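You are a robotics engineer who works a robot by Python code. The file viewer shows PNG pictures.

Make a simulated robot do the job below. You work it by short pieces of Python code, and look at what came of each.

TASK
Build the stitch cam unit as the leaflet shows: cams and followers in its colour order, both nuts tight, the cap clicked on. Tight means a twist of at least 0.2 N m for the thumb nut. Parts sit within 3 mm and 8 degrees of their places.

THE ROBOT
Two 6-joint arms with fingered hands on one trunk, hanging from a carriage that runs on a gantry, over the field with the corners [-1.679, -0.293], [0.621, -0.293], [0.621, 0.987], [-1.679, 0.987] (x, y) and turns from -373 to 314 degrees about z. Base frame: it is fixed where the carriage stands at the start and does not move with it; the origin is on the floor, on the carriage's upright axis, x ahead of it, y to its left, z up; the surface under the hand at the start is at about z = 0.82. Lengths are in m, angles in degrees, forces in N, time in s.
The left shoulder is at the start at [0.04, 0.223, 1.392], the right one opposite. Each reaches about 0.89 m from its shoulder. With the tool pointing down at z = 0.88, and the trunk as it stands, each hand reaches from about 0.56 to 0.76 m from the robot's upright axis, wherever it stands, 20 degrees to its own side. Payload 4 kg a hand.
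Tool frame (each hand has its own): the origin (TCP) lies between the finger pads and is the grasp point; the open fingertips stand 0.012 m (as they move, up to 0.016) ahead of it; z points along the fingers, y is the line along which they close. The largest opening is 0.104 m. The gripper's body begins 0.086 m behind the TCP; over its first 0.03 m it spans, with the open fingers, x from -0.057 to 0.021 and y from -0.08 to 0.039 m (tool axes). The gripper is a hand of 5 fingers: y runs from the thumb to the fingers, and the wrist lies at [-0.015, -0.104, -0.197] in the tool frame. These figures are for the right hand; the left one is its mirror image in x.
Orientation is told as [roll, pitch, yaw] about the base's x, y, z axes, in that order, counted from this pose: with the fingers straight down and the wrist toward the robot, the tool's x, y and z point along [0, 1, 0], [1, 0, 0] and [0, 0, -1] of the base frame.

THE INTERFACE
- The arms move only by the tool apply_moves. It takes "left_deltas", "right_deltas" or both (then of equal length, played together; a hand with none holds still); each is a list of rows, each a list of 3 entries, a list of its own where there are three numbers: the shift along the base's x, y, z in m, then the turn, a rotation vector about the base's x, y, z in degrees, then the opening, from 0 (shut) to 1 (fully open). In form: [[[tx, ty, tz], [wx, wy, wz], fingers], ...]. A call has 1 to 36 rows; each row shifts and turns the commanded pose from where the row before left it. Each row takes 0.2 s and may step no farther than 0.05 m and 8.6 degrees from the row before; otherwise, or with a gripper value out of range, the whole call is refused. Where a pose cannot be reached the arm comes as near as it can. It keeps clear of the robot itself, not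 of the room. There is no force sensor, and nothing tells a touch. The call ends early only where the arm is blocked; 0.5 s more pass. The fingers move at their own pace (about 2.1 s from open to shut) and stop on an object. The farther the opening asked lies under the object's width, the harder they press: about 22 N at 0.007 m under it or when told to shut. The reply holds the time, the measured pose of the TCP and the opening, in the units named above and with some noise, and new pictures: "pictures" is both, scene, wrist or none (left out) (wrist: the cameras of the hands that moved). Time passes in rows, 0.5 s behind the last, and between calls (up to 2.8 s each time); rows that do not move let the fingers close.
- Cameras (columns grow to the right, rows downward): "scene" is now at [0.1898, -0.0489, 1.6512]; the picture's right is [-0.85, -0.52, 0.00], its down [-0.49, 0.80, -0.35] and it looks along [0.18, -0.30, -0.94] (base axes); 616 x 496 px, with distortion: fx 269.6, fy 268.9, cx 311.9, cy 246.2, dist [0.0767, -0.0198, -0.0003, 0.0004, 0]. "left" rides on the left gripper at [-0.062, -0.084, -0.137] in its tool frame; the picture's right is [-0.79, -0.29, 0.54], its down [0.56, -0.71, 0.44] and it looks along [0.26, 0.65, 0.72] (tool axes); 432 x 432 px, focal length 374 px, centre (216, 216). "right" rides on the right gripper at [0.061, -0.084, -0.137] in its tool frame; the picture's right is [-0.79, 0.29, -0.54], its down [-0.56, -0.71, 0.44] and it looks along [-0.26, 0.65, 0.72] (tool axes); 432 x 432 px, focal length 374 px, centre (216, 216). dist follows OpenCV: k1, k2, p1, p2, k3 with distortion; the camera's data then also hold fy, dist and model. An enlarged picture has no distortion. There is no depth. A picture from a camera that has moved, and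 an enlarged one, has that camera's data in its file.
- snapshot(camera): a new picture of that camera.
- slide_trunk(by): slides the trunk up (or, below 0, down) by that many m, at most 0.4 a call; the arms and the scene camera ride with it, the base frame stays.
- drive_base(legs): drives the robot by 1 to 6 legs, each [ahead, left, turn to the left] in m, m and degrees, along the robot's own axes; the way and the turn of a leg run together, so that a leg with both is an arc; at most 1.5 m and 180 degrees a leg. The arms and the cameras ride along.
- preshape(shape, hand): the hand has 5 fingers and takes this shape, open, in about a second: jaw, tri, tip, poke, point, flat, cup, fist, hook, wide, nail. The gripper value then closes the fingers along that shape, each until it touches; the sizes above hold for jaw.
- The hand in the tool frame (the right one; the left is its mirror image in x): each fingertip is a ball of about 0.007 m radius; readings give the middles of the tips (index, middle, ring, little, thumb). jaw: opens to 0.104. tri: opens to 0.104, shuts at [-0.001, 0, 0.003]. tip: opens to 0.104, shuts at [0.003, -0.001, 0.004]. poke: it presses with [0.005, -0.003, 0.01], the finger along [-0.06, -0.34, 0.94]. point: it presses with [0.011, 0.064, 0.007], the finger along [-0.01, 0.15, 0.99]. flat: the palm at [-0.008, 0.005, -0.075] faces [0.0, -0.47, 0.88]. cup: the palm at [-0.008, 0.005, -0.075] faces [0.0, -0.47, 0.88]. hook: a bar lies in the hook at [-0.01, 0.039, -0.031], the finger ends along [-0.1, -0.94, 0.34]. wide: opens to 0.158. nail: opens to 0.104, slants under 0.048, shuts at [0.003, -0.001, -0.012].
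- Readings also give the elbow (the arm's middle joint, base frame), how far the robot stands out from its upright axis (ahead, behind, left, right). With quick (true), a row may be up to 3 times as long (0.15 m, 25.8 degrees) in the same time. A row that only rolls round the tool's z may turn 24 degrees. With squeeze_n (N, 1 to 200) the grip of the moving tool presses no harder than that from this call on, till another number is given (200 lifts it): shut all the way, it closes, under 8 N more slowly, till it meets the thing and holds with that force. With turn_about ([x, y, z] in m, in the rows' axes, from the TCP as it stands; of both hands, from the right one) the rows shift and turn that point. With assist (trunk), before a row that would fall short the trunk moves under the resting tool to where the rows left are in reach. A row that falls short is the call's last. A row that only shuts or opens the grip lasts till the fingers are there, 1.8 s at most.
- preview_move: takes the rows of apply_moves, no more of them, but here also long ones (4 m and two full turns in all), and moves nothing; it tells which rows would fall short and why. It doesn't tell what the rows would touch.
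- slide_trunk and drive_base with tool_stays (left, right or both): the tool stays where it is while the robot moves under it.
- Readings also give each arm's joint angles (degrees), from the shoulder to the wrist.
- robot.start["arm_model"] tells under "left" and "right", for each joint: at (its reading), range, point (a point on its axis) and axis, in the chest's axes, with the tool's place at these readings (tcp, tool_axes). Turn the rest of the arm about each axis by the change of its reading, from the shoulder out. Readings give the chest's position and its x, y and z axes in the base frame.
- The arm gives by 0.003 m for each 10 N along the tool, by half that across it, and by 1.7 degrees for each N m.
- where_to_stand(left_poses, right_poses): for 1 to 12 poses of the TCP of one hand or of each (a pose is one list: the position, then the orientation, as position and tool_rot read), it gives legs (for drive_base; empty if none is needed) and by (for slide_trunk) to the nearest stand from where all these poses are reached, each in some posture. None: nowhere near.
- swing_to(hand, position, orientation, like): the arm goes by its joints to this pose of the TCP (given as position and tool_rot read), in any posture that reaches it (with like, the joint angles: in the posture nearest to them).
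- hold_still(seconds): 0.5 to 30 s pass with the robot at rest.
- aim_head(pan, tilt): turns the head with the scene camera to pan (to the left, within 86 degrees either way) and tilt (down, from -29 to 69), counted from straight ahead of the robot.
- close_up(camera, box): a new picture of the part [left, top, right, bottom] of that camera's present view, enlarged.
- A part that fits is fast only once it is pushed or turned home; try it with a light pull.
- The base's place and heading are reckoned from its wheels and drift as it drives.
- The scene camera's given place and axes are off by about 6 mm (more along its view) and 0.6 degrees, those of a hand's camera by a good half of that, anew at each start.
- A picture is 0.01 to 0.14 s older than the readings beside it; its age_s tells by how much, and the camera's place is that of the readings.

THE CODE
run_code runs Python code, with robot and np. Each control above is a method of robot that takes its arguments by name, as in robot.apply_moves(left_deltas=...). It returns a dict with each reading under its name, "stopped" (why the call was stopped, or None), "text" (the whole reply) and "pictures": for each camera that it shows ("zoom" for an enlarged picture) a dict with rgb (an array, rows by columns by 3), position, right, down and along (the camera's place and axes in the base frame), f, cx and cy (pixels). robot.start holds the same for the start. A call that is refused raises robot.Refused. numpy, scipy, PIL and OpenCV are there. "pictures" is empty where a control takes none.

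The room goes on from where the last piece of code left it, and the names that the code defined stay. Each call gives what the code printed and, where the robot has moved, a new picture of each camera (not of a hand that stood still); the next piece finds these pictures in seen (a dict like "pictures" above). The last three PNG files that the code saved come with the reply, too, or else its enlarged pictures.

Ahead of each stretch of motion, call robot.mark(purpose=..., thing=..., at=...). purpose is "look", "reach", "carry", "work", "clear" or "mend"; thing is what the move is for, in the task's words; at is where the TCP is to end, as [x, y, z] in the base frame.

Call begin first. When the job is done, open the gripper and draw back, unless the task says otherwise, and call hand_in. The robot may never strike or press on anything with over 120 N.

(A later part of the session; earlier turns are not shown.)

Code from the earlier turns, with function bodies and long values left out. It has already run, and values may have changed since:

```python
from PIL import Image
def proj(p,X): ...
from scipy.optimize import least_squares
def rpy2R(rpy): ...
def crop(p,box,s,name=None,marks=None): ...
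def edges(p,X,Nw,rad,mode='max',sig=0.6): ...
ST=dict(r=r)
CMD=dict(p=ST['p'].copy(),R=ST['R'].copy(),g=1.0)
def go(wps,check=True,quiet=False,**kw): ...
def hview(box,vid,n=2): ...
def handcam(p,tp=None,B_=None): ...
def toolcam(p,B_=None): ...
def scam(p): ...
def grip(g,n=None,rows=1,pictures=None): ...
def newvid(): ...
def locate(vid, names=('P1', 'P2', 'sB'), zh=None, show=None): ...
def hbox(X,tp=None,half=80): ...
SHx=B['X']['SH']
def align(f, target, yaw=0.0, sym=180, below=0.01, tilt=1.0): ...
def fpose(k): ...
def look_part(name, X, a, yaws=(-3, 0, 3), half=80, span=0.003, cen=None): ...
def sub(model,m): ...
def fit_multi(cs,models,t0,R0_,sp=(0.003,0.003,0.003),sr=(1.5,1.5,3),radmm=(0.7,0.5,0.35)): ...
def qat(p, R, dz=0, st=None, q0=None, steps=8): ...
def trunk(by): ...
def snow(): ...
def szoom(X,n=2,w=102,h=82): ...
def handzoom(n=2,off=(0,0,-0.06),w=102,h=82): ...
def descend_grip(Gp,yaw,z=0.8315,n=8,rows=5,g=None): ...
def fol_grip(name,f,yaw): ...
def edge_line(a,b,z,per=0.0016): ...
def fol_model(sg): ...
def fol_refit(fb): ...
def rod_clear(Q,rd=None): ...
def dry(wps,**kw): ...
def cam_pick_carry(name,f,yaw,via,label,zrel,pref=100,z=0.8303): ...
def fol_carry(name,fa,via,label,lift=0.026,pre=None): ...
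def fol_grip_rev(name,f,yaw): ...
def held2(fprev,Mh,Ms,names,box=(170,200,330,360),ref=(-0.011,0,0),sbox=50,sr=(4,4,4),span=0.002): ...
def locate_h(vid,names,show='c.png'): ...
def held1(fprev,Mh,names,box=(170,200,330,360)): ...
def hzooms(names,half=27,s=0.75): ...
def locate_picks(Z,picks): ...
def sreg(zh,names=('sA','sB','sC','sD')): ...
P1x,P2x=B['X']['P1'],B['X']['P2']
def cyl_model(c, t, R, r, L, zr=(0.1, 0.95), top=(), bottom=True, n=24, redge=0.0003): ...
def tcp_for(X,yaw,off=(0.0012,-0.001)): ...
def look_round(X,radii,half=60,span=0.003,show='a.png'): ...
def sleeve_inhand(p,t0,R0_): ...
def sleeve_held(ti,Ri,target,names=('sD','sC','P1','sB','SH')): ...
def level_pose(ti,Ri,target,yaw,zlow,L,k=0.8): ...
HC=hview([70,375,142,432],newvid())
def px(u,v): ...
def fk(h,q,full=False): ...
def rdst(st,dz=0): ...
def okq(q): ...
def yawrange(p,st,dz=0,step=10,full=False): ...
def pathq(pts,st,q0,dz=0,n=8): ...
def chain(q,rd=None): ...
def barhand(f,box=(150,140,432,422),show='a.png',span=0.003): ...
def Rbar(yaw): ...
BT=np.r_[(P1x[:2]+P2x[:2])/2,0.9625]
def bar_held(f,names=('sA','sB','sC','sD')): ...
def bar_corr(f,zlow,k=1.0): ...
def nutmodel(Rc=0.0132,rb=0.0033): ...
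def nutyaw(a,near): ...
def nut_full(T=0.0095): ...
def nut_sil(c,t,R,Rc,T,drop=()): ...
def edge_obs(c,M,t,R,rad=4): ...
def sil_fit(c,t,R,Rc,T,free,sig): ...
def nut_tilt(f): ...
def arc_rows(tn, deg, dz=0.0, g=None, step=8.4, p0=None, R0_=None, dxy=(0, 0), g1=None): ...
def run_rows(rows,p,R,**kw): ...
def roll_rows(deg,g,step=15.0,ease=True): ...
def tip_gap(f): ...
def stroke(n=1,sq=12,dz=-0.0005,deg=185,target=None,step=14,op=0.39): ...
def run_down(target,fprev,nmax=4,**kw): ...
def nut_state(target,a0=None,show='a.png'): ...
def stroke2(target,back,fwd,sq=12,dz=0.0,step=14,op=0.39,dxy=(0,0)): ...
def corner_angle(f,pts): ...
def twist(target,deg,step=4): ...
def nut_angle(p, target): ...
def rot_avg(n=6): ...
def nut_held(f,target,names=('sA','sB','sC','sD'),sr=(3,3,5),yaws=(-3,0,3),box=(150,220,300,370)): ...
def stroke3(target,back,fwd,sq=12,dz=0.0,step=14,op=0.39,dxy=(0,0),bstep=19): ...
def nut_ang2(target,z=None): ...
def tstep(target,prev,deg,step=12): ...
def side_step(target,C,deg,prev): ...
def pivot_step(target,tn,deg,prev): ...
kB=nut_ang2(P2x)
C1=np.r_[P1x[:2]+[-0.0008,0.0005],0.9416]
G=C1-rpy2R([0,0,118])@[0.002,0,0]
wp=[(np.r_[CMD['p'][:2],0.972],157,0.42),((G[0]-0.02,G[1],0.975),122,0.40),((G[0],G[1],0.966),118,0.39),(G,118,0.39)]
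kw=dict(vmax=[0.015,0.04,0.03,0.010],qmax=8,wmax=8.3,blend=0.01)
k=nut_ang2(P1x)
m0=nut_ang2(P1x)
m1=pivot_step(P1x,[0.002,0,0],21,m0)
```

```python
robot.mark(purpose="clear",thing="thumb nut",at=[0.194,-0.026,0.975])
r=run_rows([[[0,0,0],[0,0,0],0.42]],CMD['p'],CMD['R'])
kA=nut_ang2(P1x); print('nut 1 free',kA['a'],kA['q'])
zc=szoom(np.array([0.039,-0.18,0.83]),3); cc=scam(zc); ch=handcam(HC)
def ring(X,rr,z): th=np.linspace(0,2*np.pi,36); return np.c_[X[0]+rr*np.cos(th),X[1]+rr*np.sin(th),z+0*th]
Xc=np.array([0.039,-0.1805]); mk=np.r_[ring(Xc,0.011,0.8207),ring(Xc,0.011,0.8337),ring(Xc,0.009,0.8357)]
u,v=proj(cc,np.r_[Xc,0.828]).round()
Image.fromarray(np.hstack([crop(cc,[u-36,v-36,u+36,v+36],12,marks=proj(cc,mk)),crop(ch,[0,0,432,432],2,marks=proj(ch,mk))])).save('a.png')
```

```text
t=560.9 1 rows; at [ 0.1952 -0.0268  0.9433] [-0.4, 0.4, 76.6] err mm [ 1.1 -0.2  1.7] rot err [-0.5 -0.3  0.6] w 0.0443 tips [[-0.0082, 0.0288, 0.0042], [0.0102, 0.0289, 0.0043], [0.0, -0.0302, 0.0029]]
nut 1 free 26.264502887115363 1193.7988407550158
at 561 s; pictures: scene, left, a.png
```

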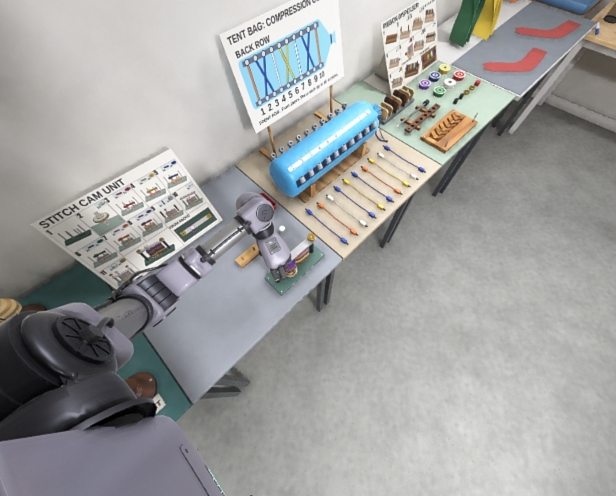

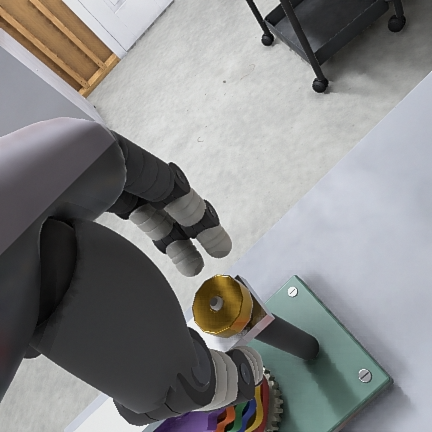

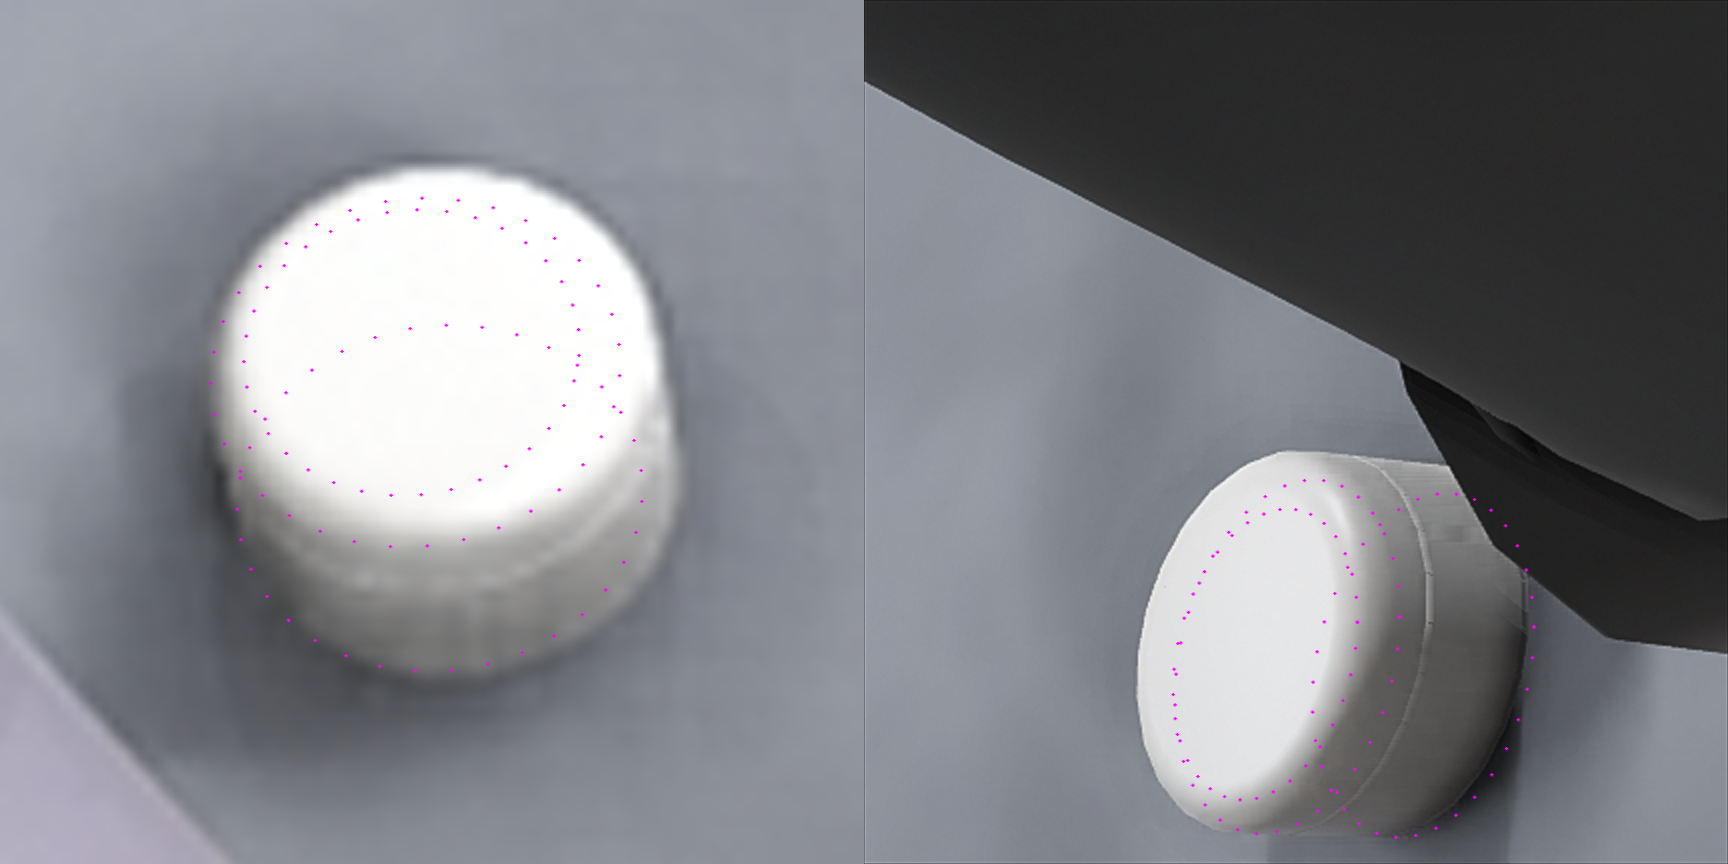

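```python
def cap_model(c,t,R,r,H,rf=0.0025,parts='tsb',seam=None):
    # outline of the cap (origin: middle of its top face) as camera c sees it
    o=R.T@(c['position']-t); a=np.arctan2(o[1],o[0]); P=[];N=[];T=[]
    def add(p,e,tt): P.append(p);N.append(e);T.append(tt)
    if 't' in parts:
        for th in a+np.radians(np.linspace(100,260,28)):
            e=np.array([np.cos(th),np.sin(th),0]); cen=(r-rf)*e+[0,0,-rf]; v=o-cen; ph=np.arctan2(-(v@e),v[2]); add(cen+rf*(np.cos(ph)*e+np.sin(ph)*np.array([0,0,1.])),e,[-e[1],e[0],0])
    if 's' in parts:
        b=np.arccos(r/np.hypot(o[0],o[1]))
        for s in (-1,1):
            e=np.array([np.cos(a+s*b),np.sin(a+s*b),0])
            for z in np.linspace(rf+0.001,H-0.001,6): add(r*e+[0,0,-z],e,[0,0,1.])
    if 'b' in parts:
        for th in a+np.radians(np.linspace(-75,75,24)):
            e=np.array([np.cos(th),np.sin(th),0]); add((r-0.0001)*e+[0,0,-H+0.0002],e,[-e[1],e[0],0])
    return np.array(P),np.array(N),np.array(T)
def cap_free(cams,x):
    x=np.array(x,float)
    for rad in (8,5,3):
        D=[]
        for c in cams:
            t=np.array([x[0],x[1],0.8207+x[3]]); M=cap_model(c,t,np.eye(3),x[2],x[3]); s=c['f']/np.linalg.norm(t-c['position'])*1e-3; E,nn,g=edges(c,t+M[0],(M[1],M[2]),rad*max(0.5,s/8),sig=1.0); D.append((c,E,nn,s))
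        def f(z):
            t=np.array([z[0],z[1],0.8207+z[3]]); return np.concatenate([np.sum((proj(c,t+cap_model(c,t,np.eye(3),z[2],z[3])[0])-E)*nn,1)/s/0.15 for c,E,nn,s in D])
        x=least_squares(f,x,x_scale=1e-3,loss='cauchy').x
    return x
xs=[cap_free([c],[0.0381,-0.180,0.0122,0.0165]) for c in (cc,ch)]; print(np.array(xs)*1e3)
ims=[]
for c,x in zip((cc,ch),xs):
    t=np.array([x[0],x[1],0.8207+x[3]]); mk=proj(c,t+cap_model(c,t,np.eye(3),x[2],x[3])[0]); ims.append(crop(c,[u-36,v-36,u+36,v+36],12,marks=mk) if c is cc else crop(c,[0,0,432,432],2,marks=mk))
Image.fromarray(np.hstack(ims)).save('a.png')
for yw in (150,160,170,180,190): print(yw,qat([0.038,-0.18,0.836],yw))
```

```text
[[  37.8249 -179.9658   11.6762   15.7963]
 [  38.6346 -179.7532   12.2036   16.5431]]
150 (array([ 35.,  29.,   0.,  25.,  67., -54., -82.]), 0.0396)
160 (array([ 24.,  29.,   0.,  42.,  62., -48., -61.]), 0.0092)
170 (array([ 28.,  28.,   0.,  34.,  59., -40., -55.]), 0.0)
180 (array([ 22.,  26.,   0.,  43.,  47., -36., -34.]), 0.0)
190 (array([ 19.,  24.,   0.,  46.,  33., -33., -14.]), 0.0)
at 561 s; pictures: a.png
```

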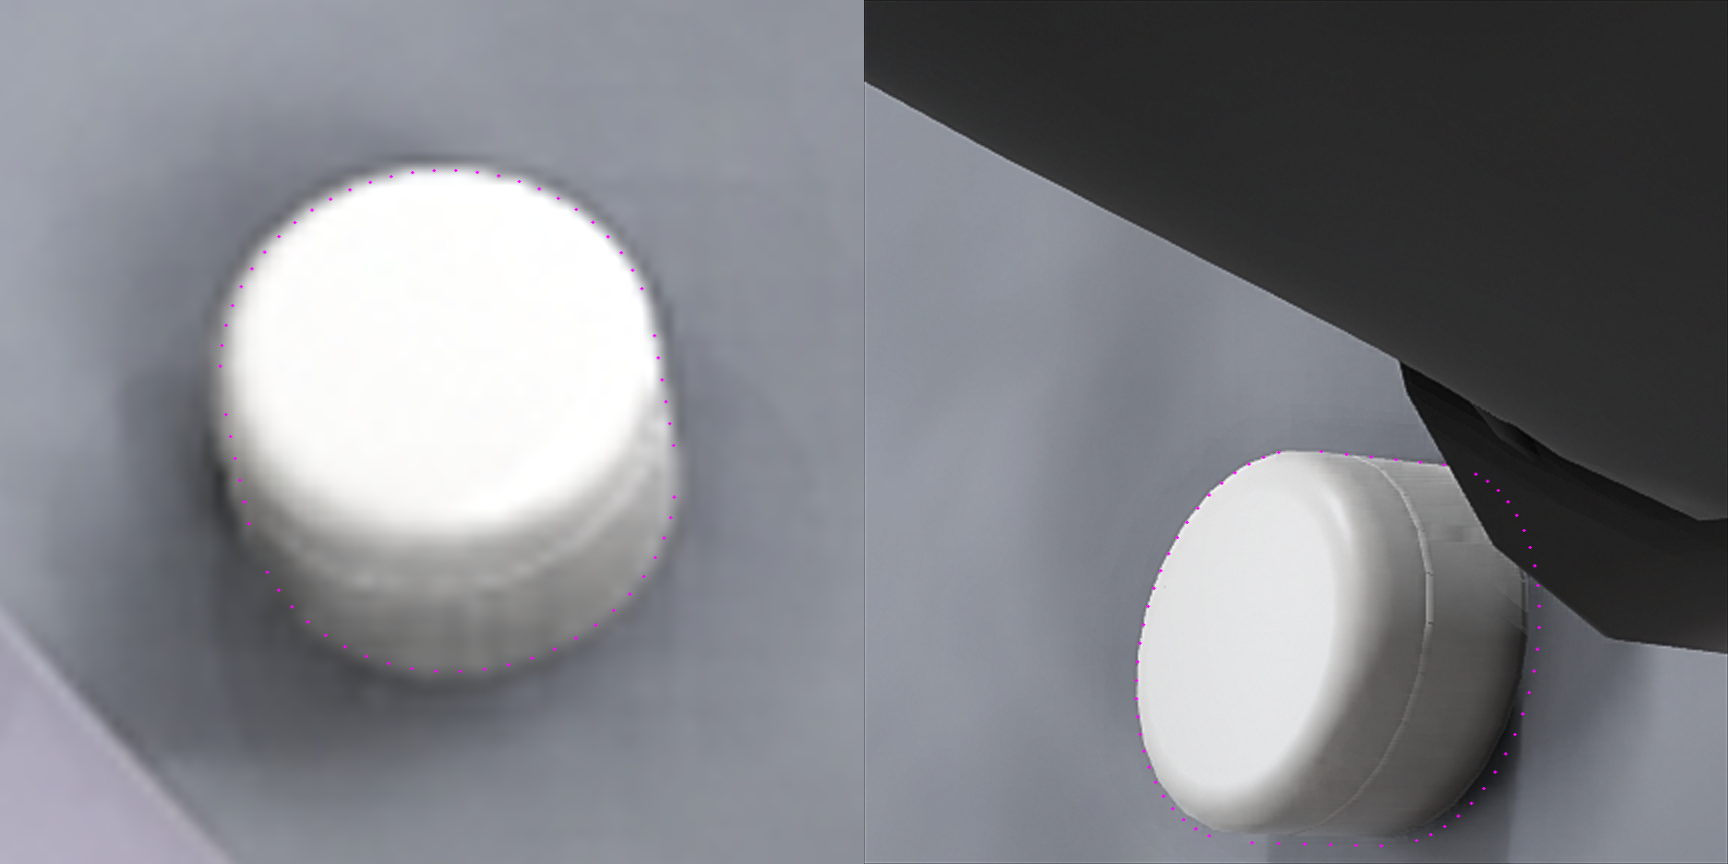

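```python
XC=np.array([0.038,-0.180,0.8367]); RCAP,HCAP=0.012,0.016; G=tcp_for(XC,178,off=(0.0015,0.001))
wp=[(np.r_[CMD['p'][:2],0.973],78,0.42),((0.12,-0.11,0.965),135,0.40),((G[0]+0.01,G[1]+0.005,0.89),175,0.38),((G[0],G[1],0.860),178,0.38)]
kw=dict(vmax=[0.015,0.04,0.04,0.02],qmax=8,wmax=8.3,blend=0.012); dry(wp,**kw)
robot.mark(purpose="reach",thing="cap",at=[G[0],G[1],0.833])
r=go(wp,**kw)
pcap=hview(hbox(XC,half=60),newvid()); c=handcam(pcap); x=cap_free([c],[XC[0],XC[1],RCAP,HCAP]); print(x*1e3)
t=np.array([x[0],x[1],0.8207+x[3]]); crop(pcap,[0,0,432,432],2,'a.png',marks=proj(c,t+cap_model(c,t,np.eye(3),x[2],x[3])[0]));
```

```text
17 rows; q min [  -1.   28.    0.   53.   45. -102.  -98.] max [ 18.  44.   0.  97.  78. -41. -25.] end [ 18.  28.   0.  53.  45. -41. -30.] ik err 0.0000 rod [0.236 0.236 0.325 0.527 0.505 0.463]
   every row is in reach
t=565.0 17 rows; at [ 0.0396 -0.1778  0.8603] [-0.4, 0.4, 178.9] err mm [0.5 0.7 0.3] w 0.0406 q [17.8, 27.7, 0.0, 53.2, 44.5, -41.1, -27.9] chest [0.5513, 0.3434, 1.4642]
[  37.5347 -180.1442   11.9194   15.6024]
at 565 s; pictures: scene, left, a.png
```

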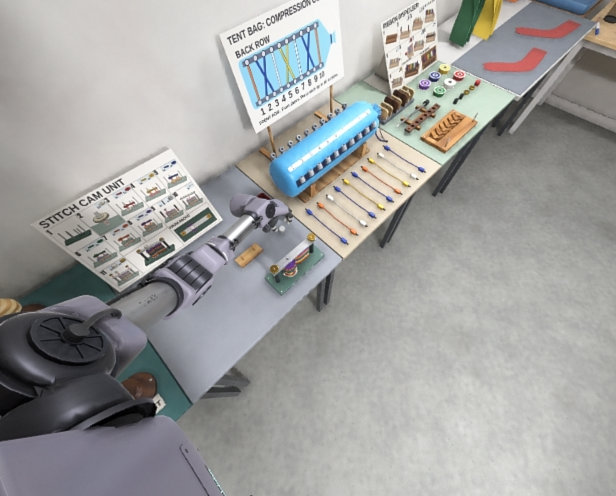

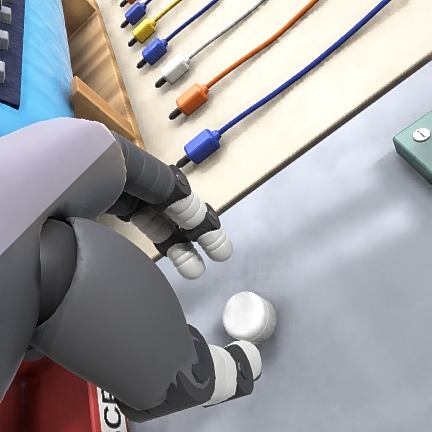

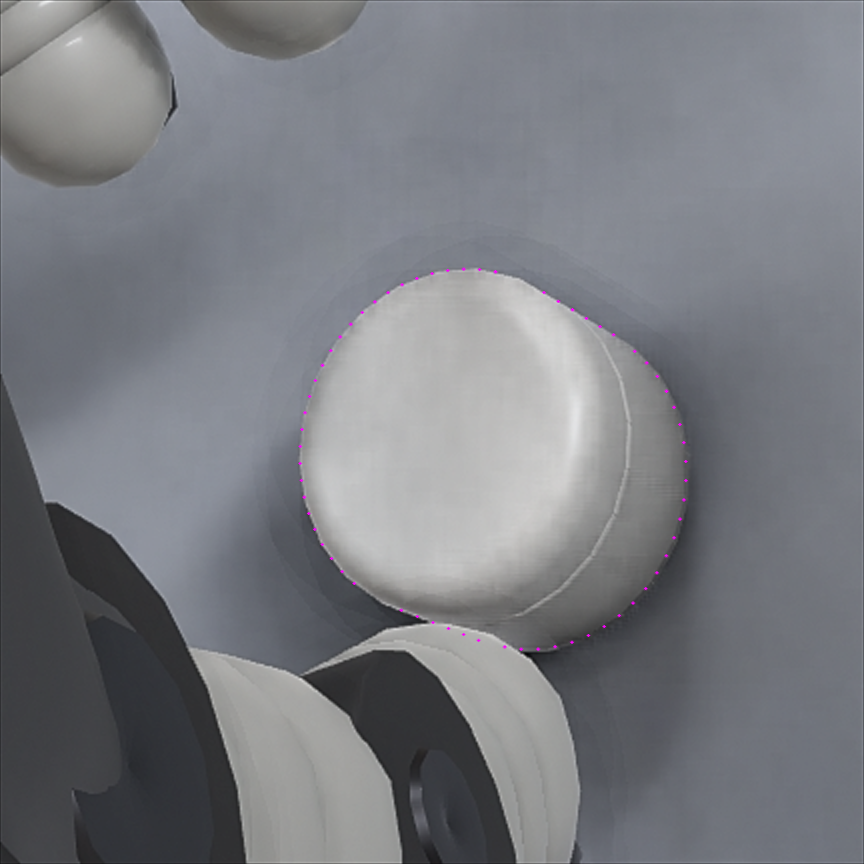

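```python
RCAP,HCAP=0.01195,0.0157; XC=np.array([x[0],x[1],0.8207+HCAP]); G=tcp_for(XC,178,off=(0.0015,0.001)); G[:2]-=[0.001,0.0]
r=go([((G[0],G[1],0.8312),178,0.38)],vmax=0.010,qmax=4)
r=grip(0.0,14,rows=4)
def cap_inhand(t0,R0_,sp=(0.003,0.003,0.0005),sr=(1,1,0.01),show='b.png'):
    vid=newvid(); p=hview([150,220,300,370],vid); c=toolcam(p); t,R=t0,R0_
    for rm in ((2.0,1.2,0.8),(0.6,0.4)):
        M=cap_model(c,t,R,RCAP,HCAP); t,R,oks,v=fit_multi([c],[M],t,R,sp=sp,sr=sr,radmm=rm)
    print('cap in tool',(t*1e3).round(2),'tilt',np.degrees(R[:2,2]).round(1),'inl %.2f'%oks[0].mean()); crop(p,[0,0,432,432],2,show,marks=proj(c,t+M[0]@R.T)); return dict(t=t,R=R,pic=p,vid=vid)
fc=cap_inhand(ST['R'].T@(XC-ST['p']),ST['R'].T)
```

```text
t=566.3 5 rows; at [ 0.0391 -0.1791  0.8323] [-0.4, 0.4, 178.9] err mm [ 1.5 -0.4  1.1] w 0.0406 q [23.3, 26.0, 0.0, 40.9, 48.8, -36.5, -37.3] chest [0.5513, 0.3434, 1.4642]
t=568.4 w 0.0171 at [ 0.0393 -0.1792  0.8323] [-0.3, 0.4, 178.8] tips [[-0.0065, 0.0123, 0.0048], [0.01, 0.0139, 0.0034], [-0.0005, -0.0172, 0.0013]] None
cap in tool [ 2.32  0.47 -4.79] tilt [ 0.2 -0.6] inl 0.62
at 568 s; pictures: scene, left, b.png
```

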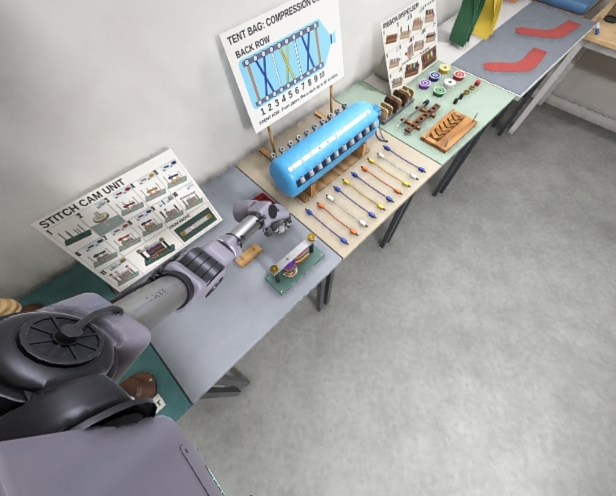

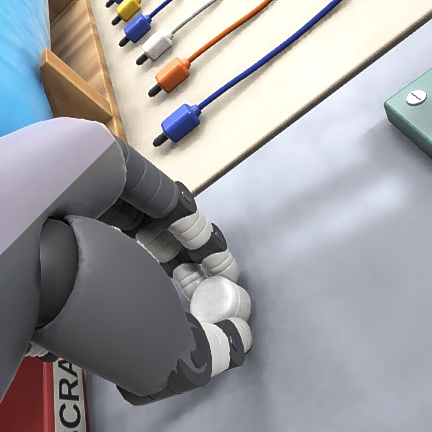

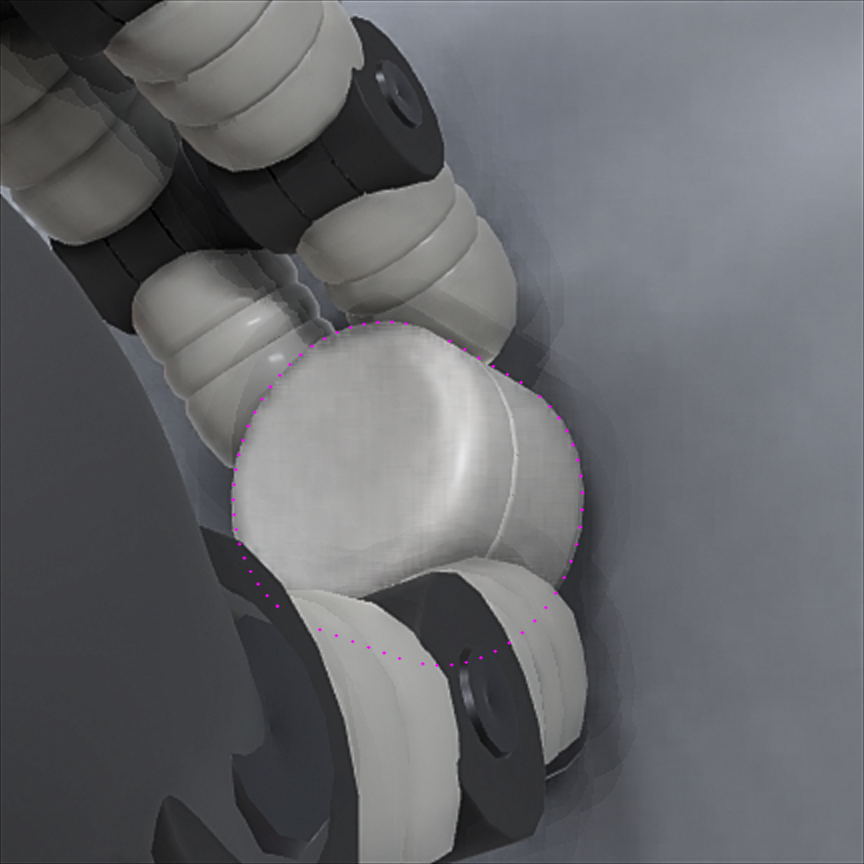

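```python
robot.mark(purpose="carry",thing="cap",at=[0.137,-0.027,0.945])
Rp=rpy2R([0,0,135]); pp=np.r_[SHx[:2],0.9625]-Rp@fc['t']+[-0.001,0.0005,0]
wp=[(CMD['p']+[0.002,0.002,0.03],177,0),((0.085,-0.12,0.95),155,0),(pp+[-0.008,-0.015,0.016],138,0),(pp+[0,0,0.01],Rp,0),(pp,Rp,0)]
kw=dict(vmax=[0.015,0.035,0.035,0.02,0.008],qmax=7,blend=0.012); dry(wp,**kw)
r=go(wp,**kw)
def cap_held(f,names=('sA','sB','sC','sD'),sr=(2,2,0.01)):
    g=cap_inhand(f['t'],f['R'],sr=sr,show=None); p=g['pic']
    zh=handzoom(off=(0,0,-0.03),n=2); tp=locate(g['vid'],names,zh=zh); t,R=tp[0]+tp[1]@g['t'],tp[1]@g['R']; ch=handcam(p,tp)
    zb=szoom(np.r_[BT[:2]+[0.01,0],0.91],3); cs=sreg(zb); t0=t.copy()
    for rm in ((1.5,1.0,0.7),(0.6,0.4)):
        Mh=cap_model(ch,t,R,RCAP,HCAP); Ms=cap_model(cs,t,R,RCAP-0.00015,HCAP); t,R,oks,v=fit_multi([ch,cs],[Mh,Ms],t,R,sp=(0.002,0.002,0.001),sr=(1,1,0.01),radmm=rm)
    print('  joint fit moves it',((t-t0)*1e3).round(2),[float(round(o.mean(),2)) for o in oks],'top z %.4f'%t[2]); ax=np.array([SHx,np.r_[SHx[:2],0.9317]])
    u,w=proj(cs,t).round(); Image.fromarray(np.hstack([crop(p,[0,0,432,432],1.5,marks=proj(ch,np.r_[t+Mh[0]@R.T,ax])),crop(cs,[u-50,w-40,u+50,w+60],6.48+1e-6,marks=proj(cs,np.r_[t+Ms[0]@R.T,ax]))])).save('a.png')
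    return dict(T=t,RR=R,tp=tp,t=tp[1].T@(t-tp[0]),R=tp[1].T@R)
fh=cap_held(fc); al=align(fh,SHx,sym=0,below=HCAP,tilt=0.7)
```

```text
13 rows; q min [ -7.  26.   0.  39.  46. -66. -42.] max [ 24.  38.   0. 106.  59. -36. -30.] end [ -7.  35.   0. 104.  58. -66. -42.] ik err 0.0000 rod [0.191 0.191 0.285 0.492 0.501 0.457]
   every row is in reach
t=571.5 13 rows; at [ 0.1382 -0.0247  0.9584] [-0.5, 0.2, 136.0] err mm [-0.1  0.2  0.7] w 0.0169 q [-6.8, 34.6, 0.0, 104.3, 57.7, -66.2, -40.4] chest [0.5514, 0.3434, 1.4642]
cap in tool [ 2.45  0.47 -5.04] tilt [ 0.7 -0.4] inl 0.64
  sC off mm [1.46 2.13] r 3.50 inl 0.00 REJECTED
  sD off mm [ 0.08 -1.92] r 3.52 inl 0.52 REJECTED
  true-read mm [-0.68  0.34  0.05] [-0.01 -0.01 -0.  ] n 0 4 scene shift px [-0.6 -0.4] max res 0.2
  scene reg [-0.6 -0.5] 3
  joint fit moves it [ 0.08 -0.01  0.12] [0.62, 0.66] top z 0.9636
  off mm [-1.54  1.15] yaw 0.0 tilt [-0.7  0.6] lower face z 0.9479
at 571 s; pictures: scene, left, a.png
```

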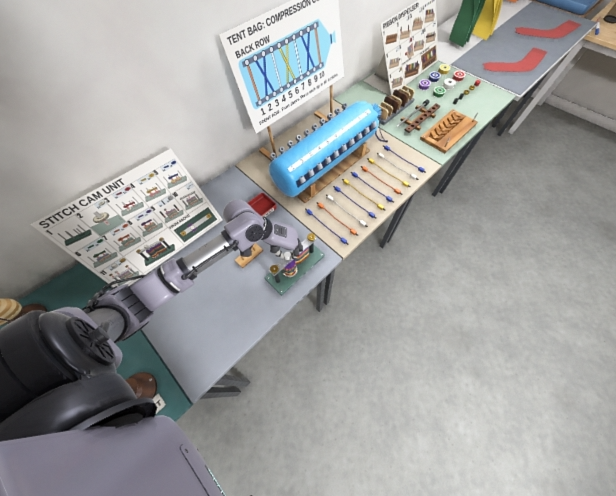

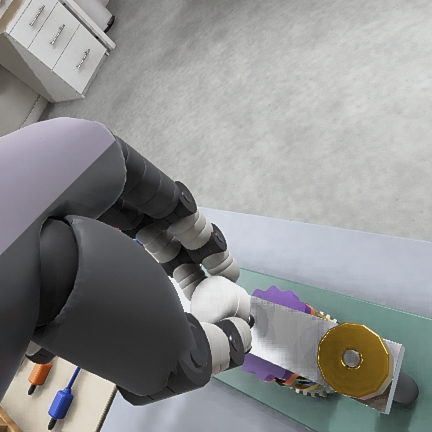

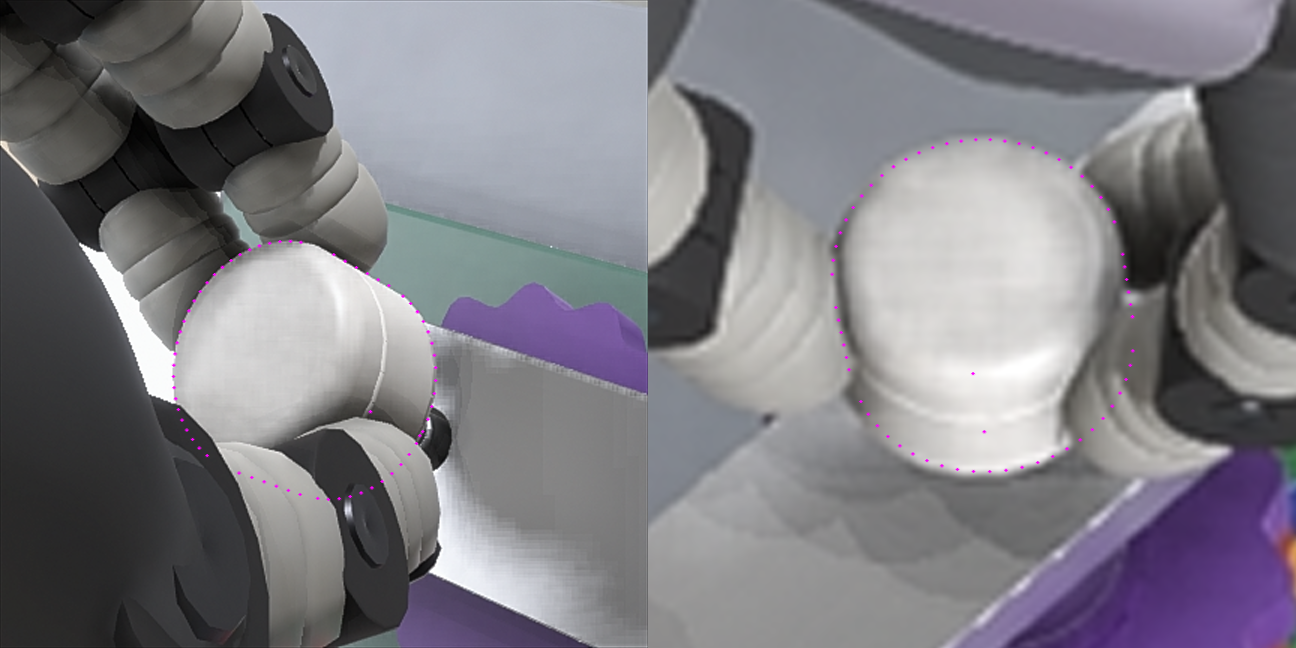

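```python
import inspect
fh=cap_held(fh)
print(SHx)
```

```text
cap in tool [ 2.41  0.4  -5.24] tilt [1.  0.1] inl 0.67
  sC off mm [1.3  2.16] r 3.50 inl 0.04 REJECTED
  sD off mm [ 0.15 -1.91] r 3.49 inl 0.35 REJECTED
  true-read mm [-0.69  0.32  0.06] [-0.01 -0.01 -0.  ] n 0 4 scene shift px [-0.6 -0.3] max res 0.2
  scene reg [-0.6 -0.5] 3
  joint fit moves it [-0.01  0.01 -0.01] [0.62, 0.67] top z 0.9637
[ 0.1373 -0.0267  0.943 ]
at 571 s; pictures: a.png
```

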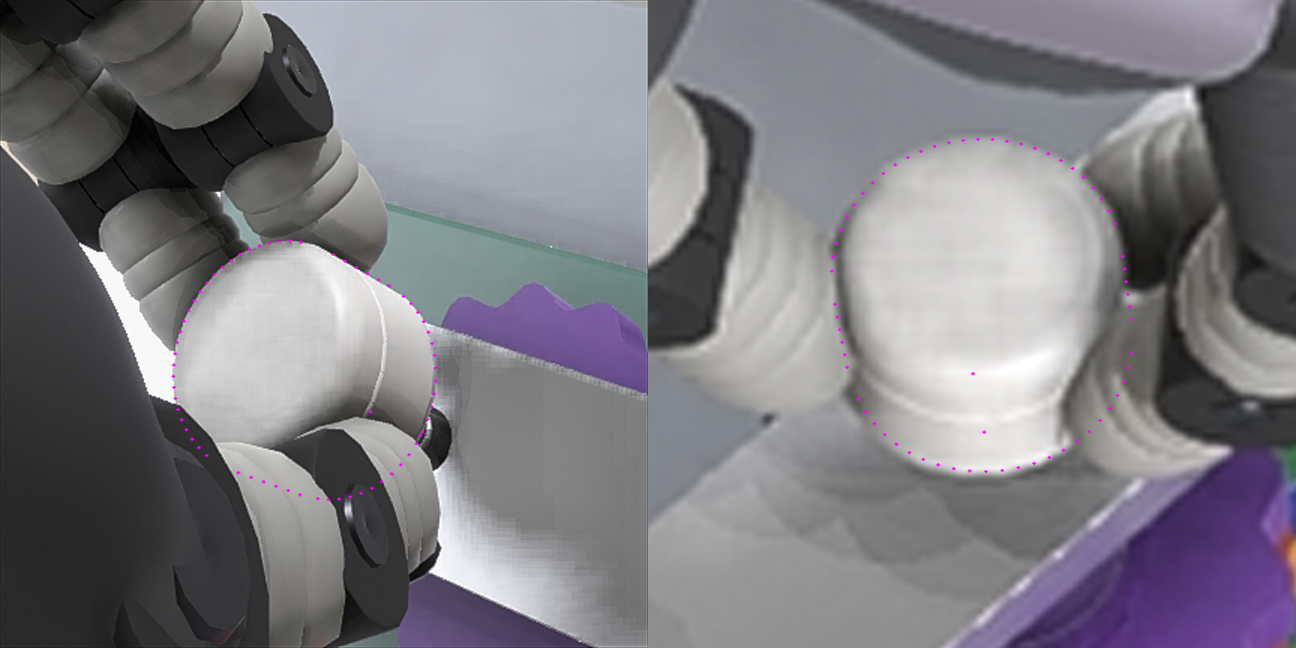

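```python
al=align(fh,SHx,sym=0,below=HCAP,tilt=0.7)
p1,R1,zb=al
p1=p1+np.array([-0.0005,0.0003,0]); dz=p1[2]-zb
robot.mark(purpose='carry',thing='cap',at=[float(p1[0]),float(p1[1]),0.9445])
go([(np.r_[p1[:2],0.9440+dz],R1,0)],vmax=0.002,ease=False,qmax=5)
fh=cap_held(fh); al=align(fh,SHx,sym=0,below=HCAP,tilt=0.7)
```

```text
off mm [-1.43  1.1 ] yaw 0.0 tilt [-0.6  0.9] lower face z 0.9480
t=572.4 3 rows; at [ 0.141  -0.0251  0.9554] [0.6, 0.2, 135.6] err mm [1.6 0.5 1.7] w 0.0169 q [-7.6, 34.4, 0.0, 104.6, 56.9, -65.2, -41.3] chest [0.5514, 0.3434, 1.4642]
cap in tool [ 2.43  0.4  -5.33] tilt [1.4 0.4] inl 0.59
  sC off mm [1.9  0.69] r 3.50 inl 0.02 REJECTED
  sD off mm [ 1.88 -1.78] r 3.37 inl 0.29 REJECTED
  true-read mm [-0.92 -0.02  0.18] [-0.   -0.01 -0.  ] n 0 4 scene shift px [-0.  0.] max res 0.3
  scene reg [ 0.2 -0.1] 3
  joint fit moves it [ 0.28 -0.05  0.33] [0.59, 0.69] top z 0.9613
  off mm [1.4  0.18] yaw 0.0 tilt [-0.1  0.7] lower face z 0.9456
at 572 s; pictures: scene, left, a.png
```

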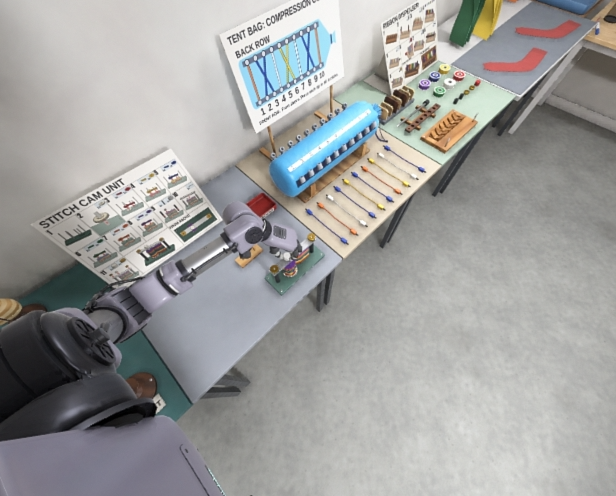

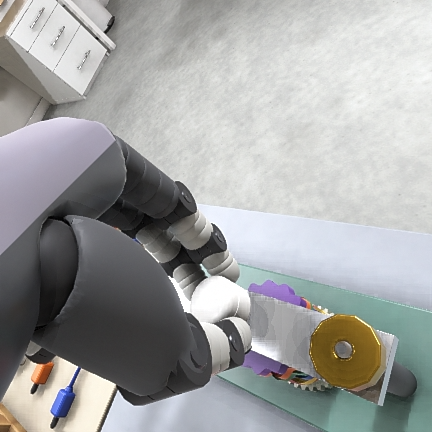

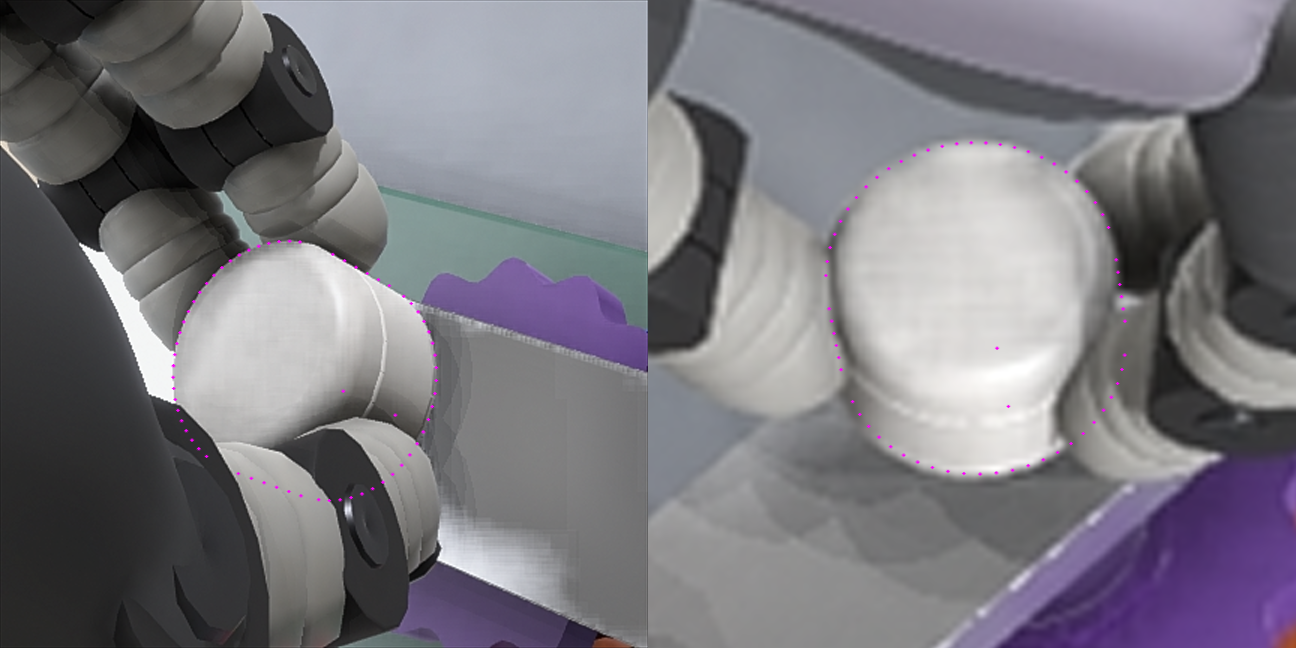

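```python
p1,R1,zb=al
p1=p1+np.array([0.0002,0.0,0]); dz=p1[2]-zb
go([(np.r_[p1[:2],0.9440+dz],R1,0),(np.r_[p1[:2],0.9405+dz],R1,0)],vmax=[0.0015,0.0015],ease=False,blend=0.0003,qmax=5)
fh=cap_held(fh); al=align(fh,SHx,sym=0,below=HCAP,tilt=0.7)
```

```text
t=573.7 4 rows; at [ 0.1396 -0.0268  0.9513] [1.2, -0.2, 135.6] err mm [ 1.3 -1.1  2.7] w 0.0169 q [-7.9, 34.0, 0.0, 104.0, 56.8, -64.1, -42.3] chest [0.5513, 0.3434, 1.4642]
cap in tool [ 2.38  0.39 -5.64] tilt [1.2 1. ] inl 0.58
  sC off mm [-0.83 -1.37] r 3.50 inl 0.00 REJECTED
  sD off mm [2.35 1.34] r 3.71 inl 0.38 REJECTED
  true-read mm [-0.17  1.61 -0.38] [-0.01 -0.01 -0.01] n 0 4 scene shift px [-0.1 -0.1] max res 0.4
  scene reg [-0.4 -0.2] 3
  joint fit moves it [-0.36  0.07 -0.49] [0.56, 0.69] top z 0.9561
  off mm [0.03 0.15] yaw 0.0 tilt [0.2 0.2] lower face z 0.9404
at 574 s; pictures: scene, left, a.png
```

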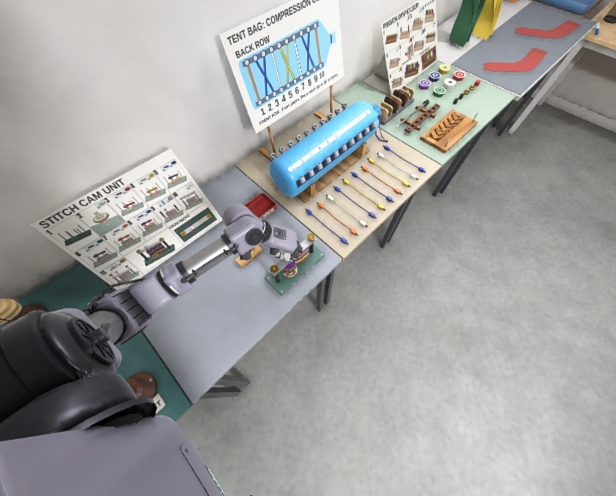

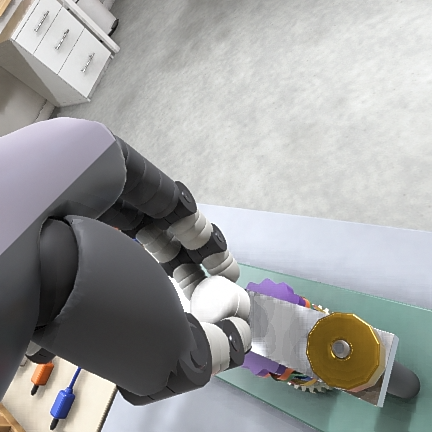

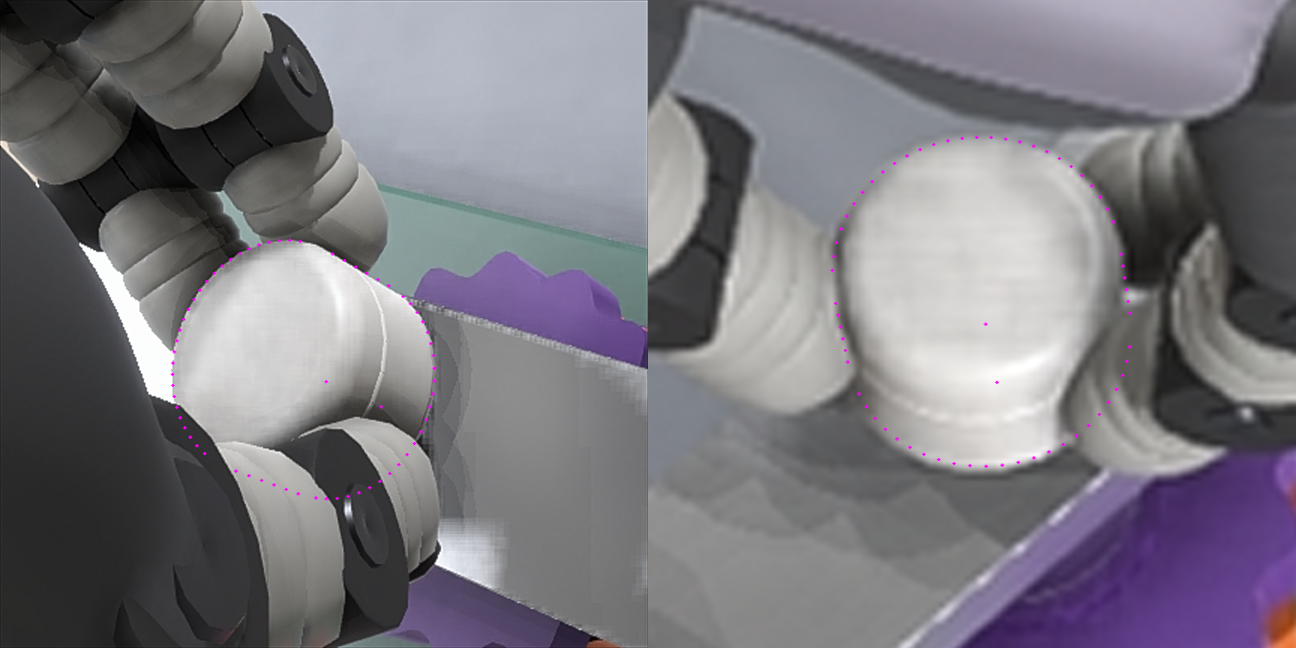

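```python
p0=CMD['p'].copy(); print(p0)
robot.mark(purpose='work',thing='cap',at=[float(p0[0]),float(p0[1]),0.9435])
go([(p0+[0,0,-0.0080],CMD['R'],0)],vmax=0.002,ease=False,qmax=5,squeeze_n=22)
fh=cap_held(fh); al=align(fh,SHx,sym=0,below=HCAP,tilt=0.7); print(ST['r']['left_fingertips'])
```

```text
[ 0.1383 -0.0257  0.9486]
t=574.8 4 rows; at [ 0.1392 -0.0251  0.9444] [1.2, -0.2, 135.6] err mm [0.9 0.6 3.8] w 0.0148 q [-7.5, 33.1, 0.0, 102.9, 56.5, -63.9, -43.3] chest [0.5514, 0.3433, 1.4643]
cap in tool [ 3.3   0.71 -5.66] tilt [1.1 0.2] inl 0.58
  sC off mm [-2.08 -0.9 ] r 3.50 inl 0.00 REJECTED
  sD off mm [-1.58 -2.43] r 3.23 inl 0.25 REJECTED
  true-read mm [-0.38  0.24  0.07] [-0. -0.  0.] n 0 4 scene shift px [-0.2 -0.1] max res 0.3
  scene reg [-0.2 -0. ] 3
  joint fit moves it [ 0.55 -0.09  0.55] [0.66, 0.75] top z 0.9508
  off mm [-0.73 -0.01] yaw 0.0 tilt [-0.1 -0.3] lower face z 0.9351
[[-0.0075, 0.0124, 0.0032], [0.011, 0.0133, 0.0023], [0.0265, -0.0037, -0.0658], [0.0431, -0.0072, -0.0695], [0.0011, -0.0163, 0.0032]]
at 575 s; pictures: scene, left, a.png
```

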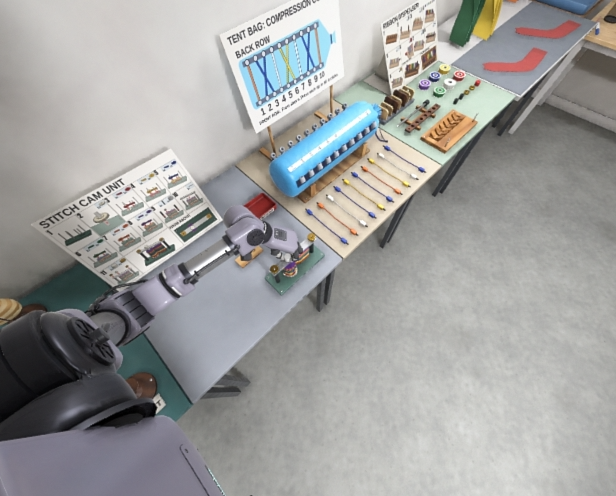

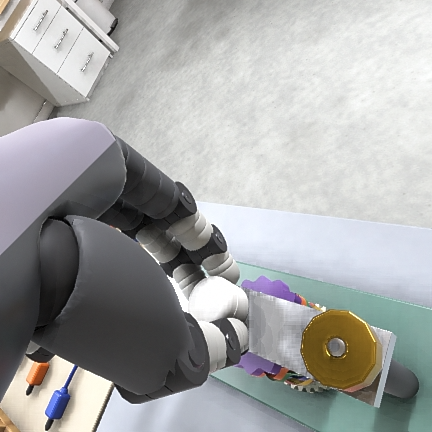

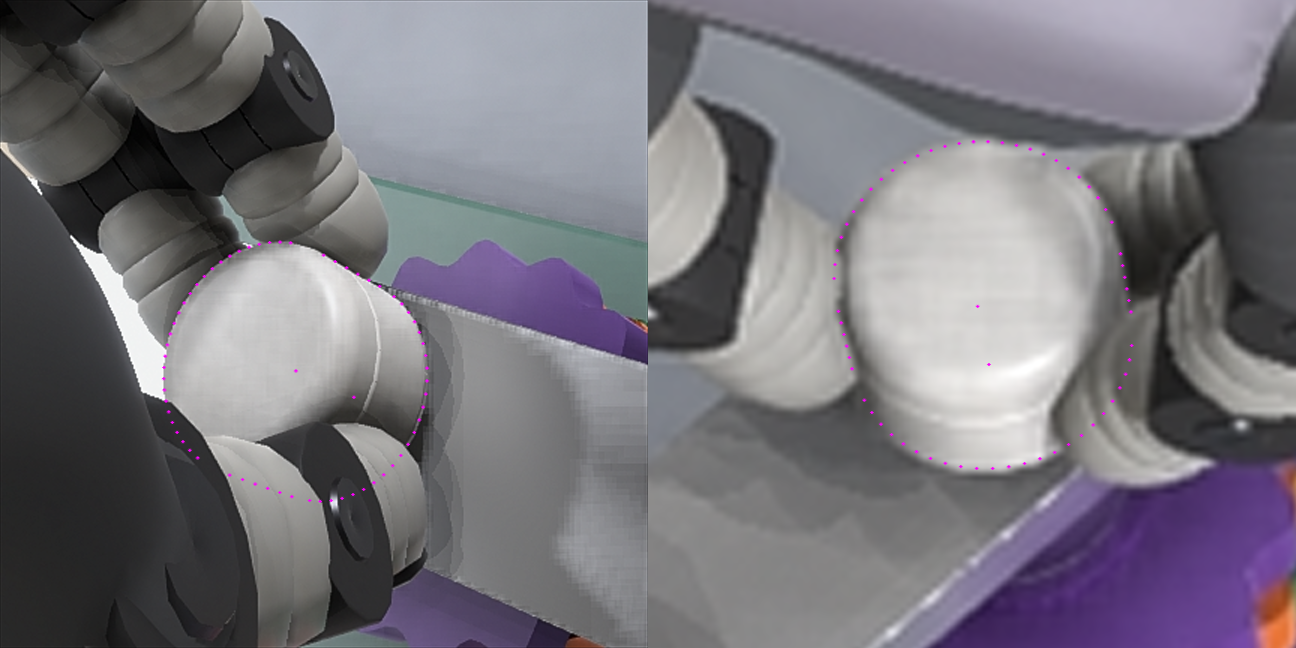

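```python
p0=CMD['p'].copy()
go([(p0+[0,0,-0.004],CMD['R'],0)],vmax=0.002,ease=False,qmax=5)
fh=cap_held(fh); al=align(fh,SHx,sym=0,below=HCAP,tilt=0.7); print(ST['r']['left_fingertips'])
```

```text
t=575.5 2 rows; at [ 0.139  -0.0242  0.9437] [1.2, -0.3, 135.5] err mm [0.7 1.5 7.1] w 0.0153 q [-7.5, 32.9, 0.0, 102.7, 56.3, -63.8, -43.7] chest [0.5513, 0.3432, 1.4643]
cap in tool [ 2.58  0.62 -6.4 ] tilt [0.5 0.2] inl 0.56
  sC off mm [-3.11  0.24] r 3.50 inl 0.02 REJECTED
  sD off mm [-2.73 -0.2 ] r 3.25 inl 0.31 REJECTED
  true-read mm [-0.06 -0.25  0.21] [0.   0.   0.01] n 0 4 scene shift px [-0.3 -0.2] max res 0.4
  scene reg [-0.2 -0.2] 3
  joint fit moves it [ 0.45 -0.1   0.54] [0.61, 0.61] top z 0.9509
  off mm [-0.15  0.73] yaw 0.0 tilt [ 0.2 -0.3] lower face z 0.9352
[[-0.0075, 0.0124, 0.0032], [0.011, 0.0133, 0.0023], [0.0265, -0.0037, -0.0658], [0.0431, -0.0072, -0.0695], [-0.0004, -0.0158, 0.0023]]
at 576 s; pictures: scene, a.png
```

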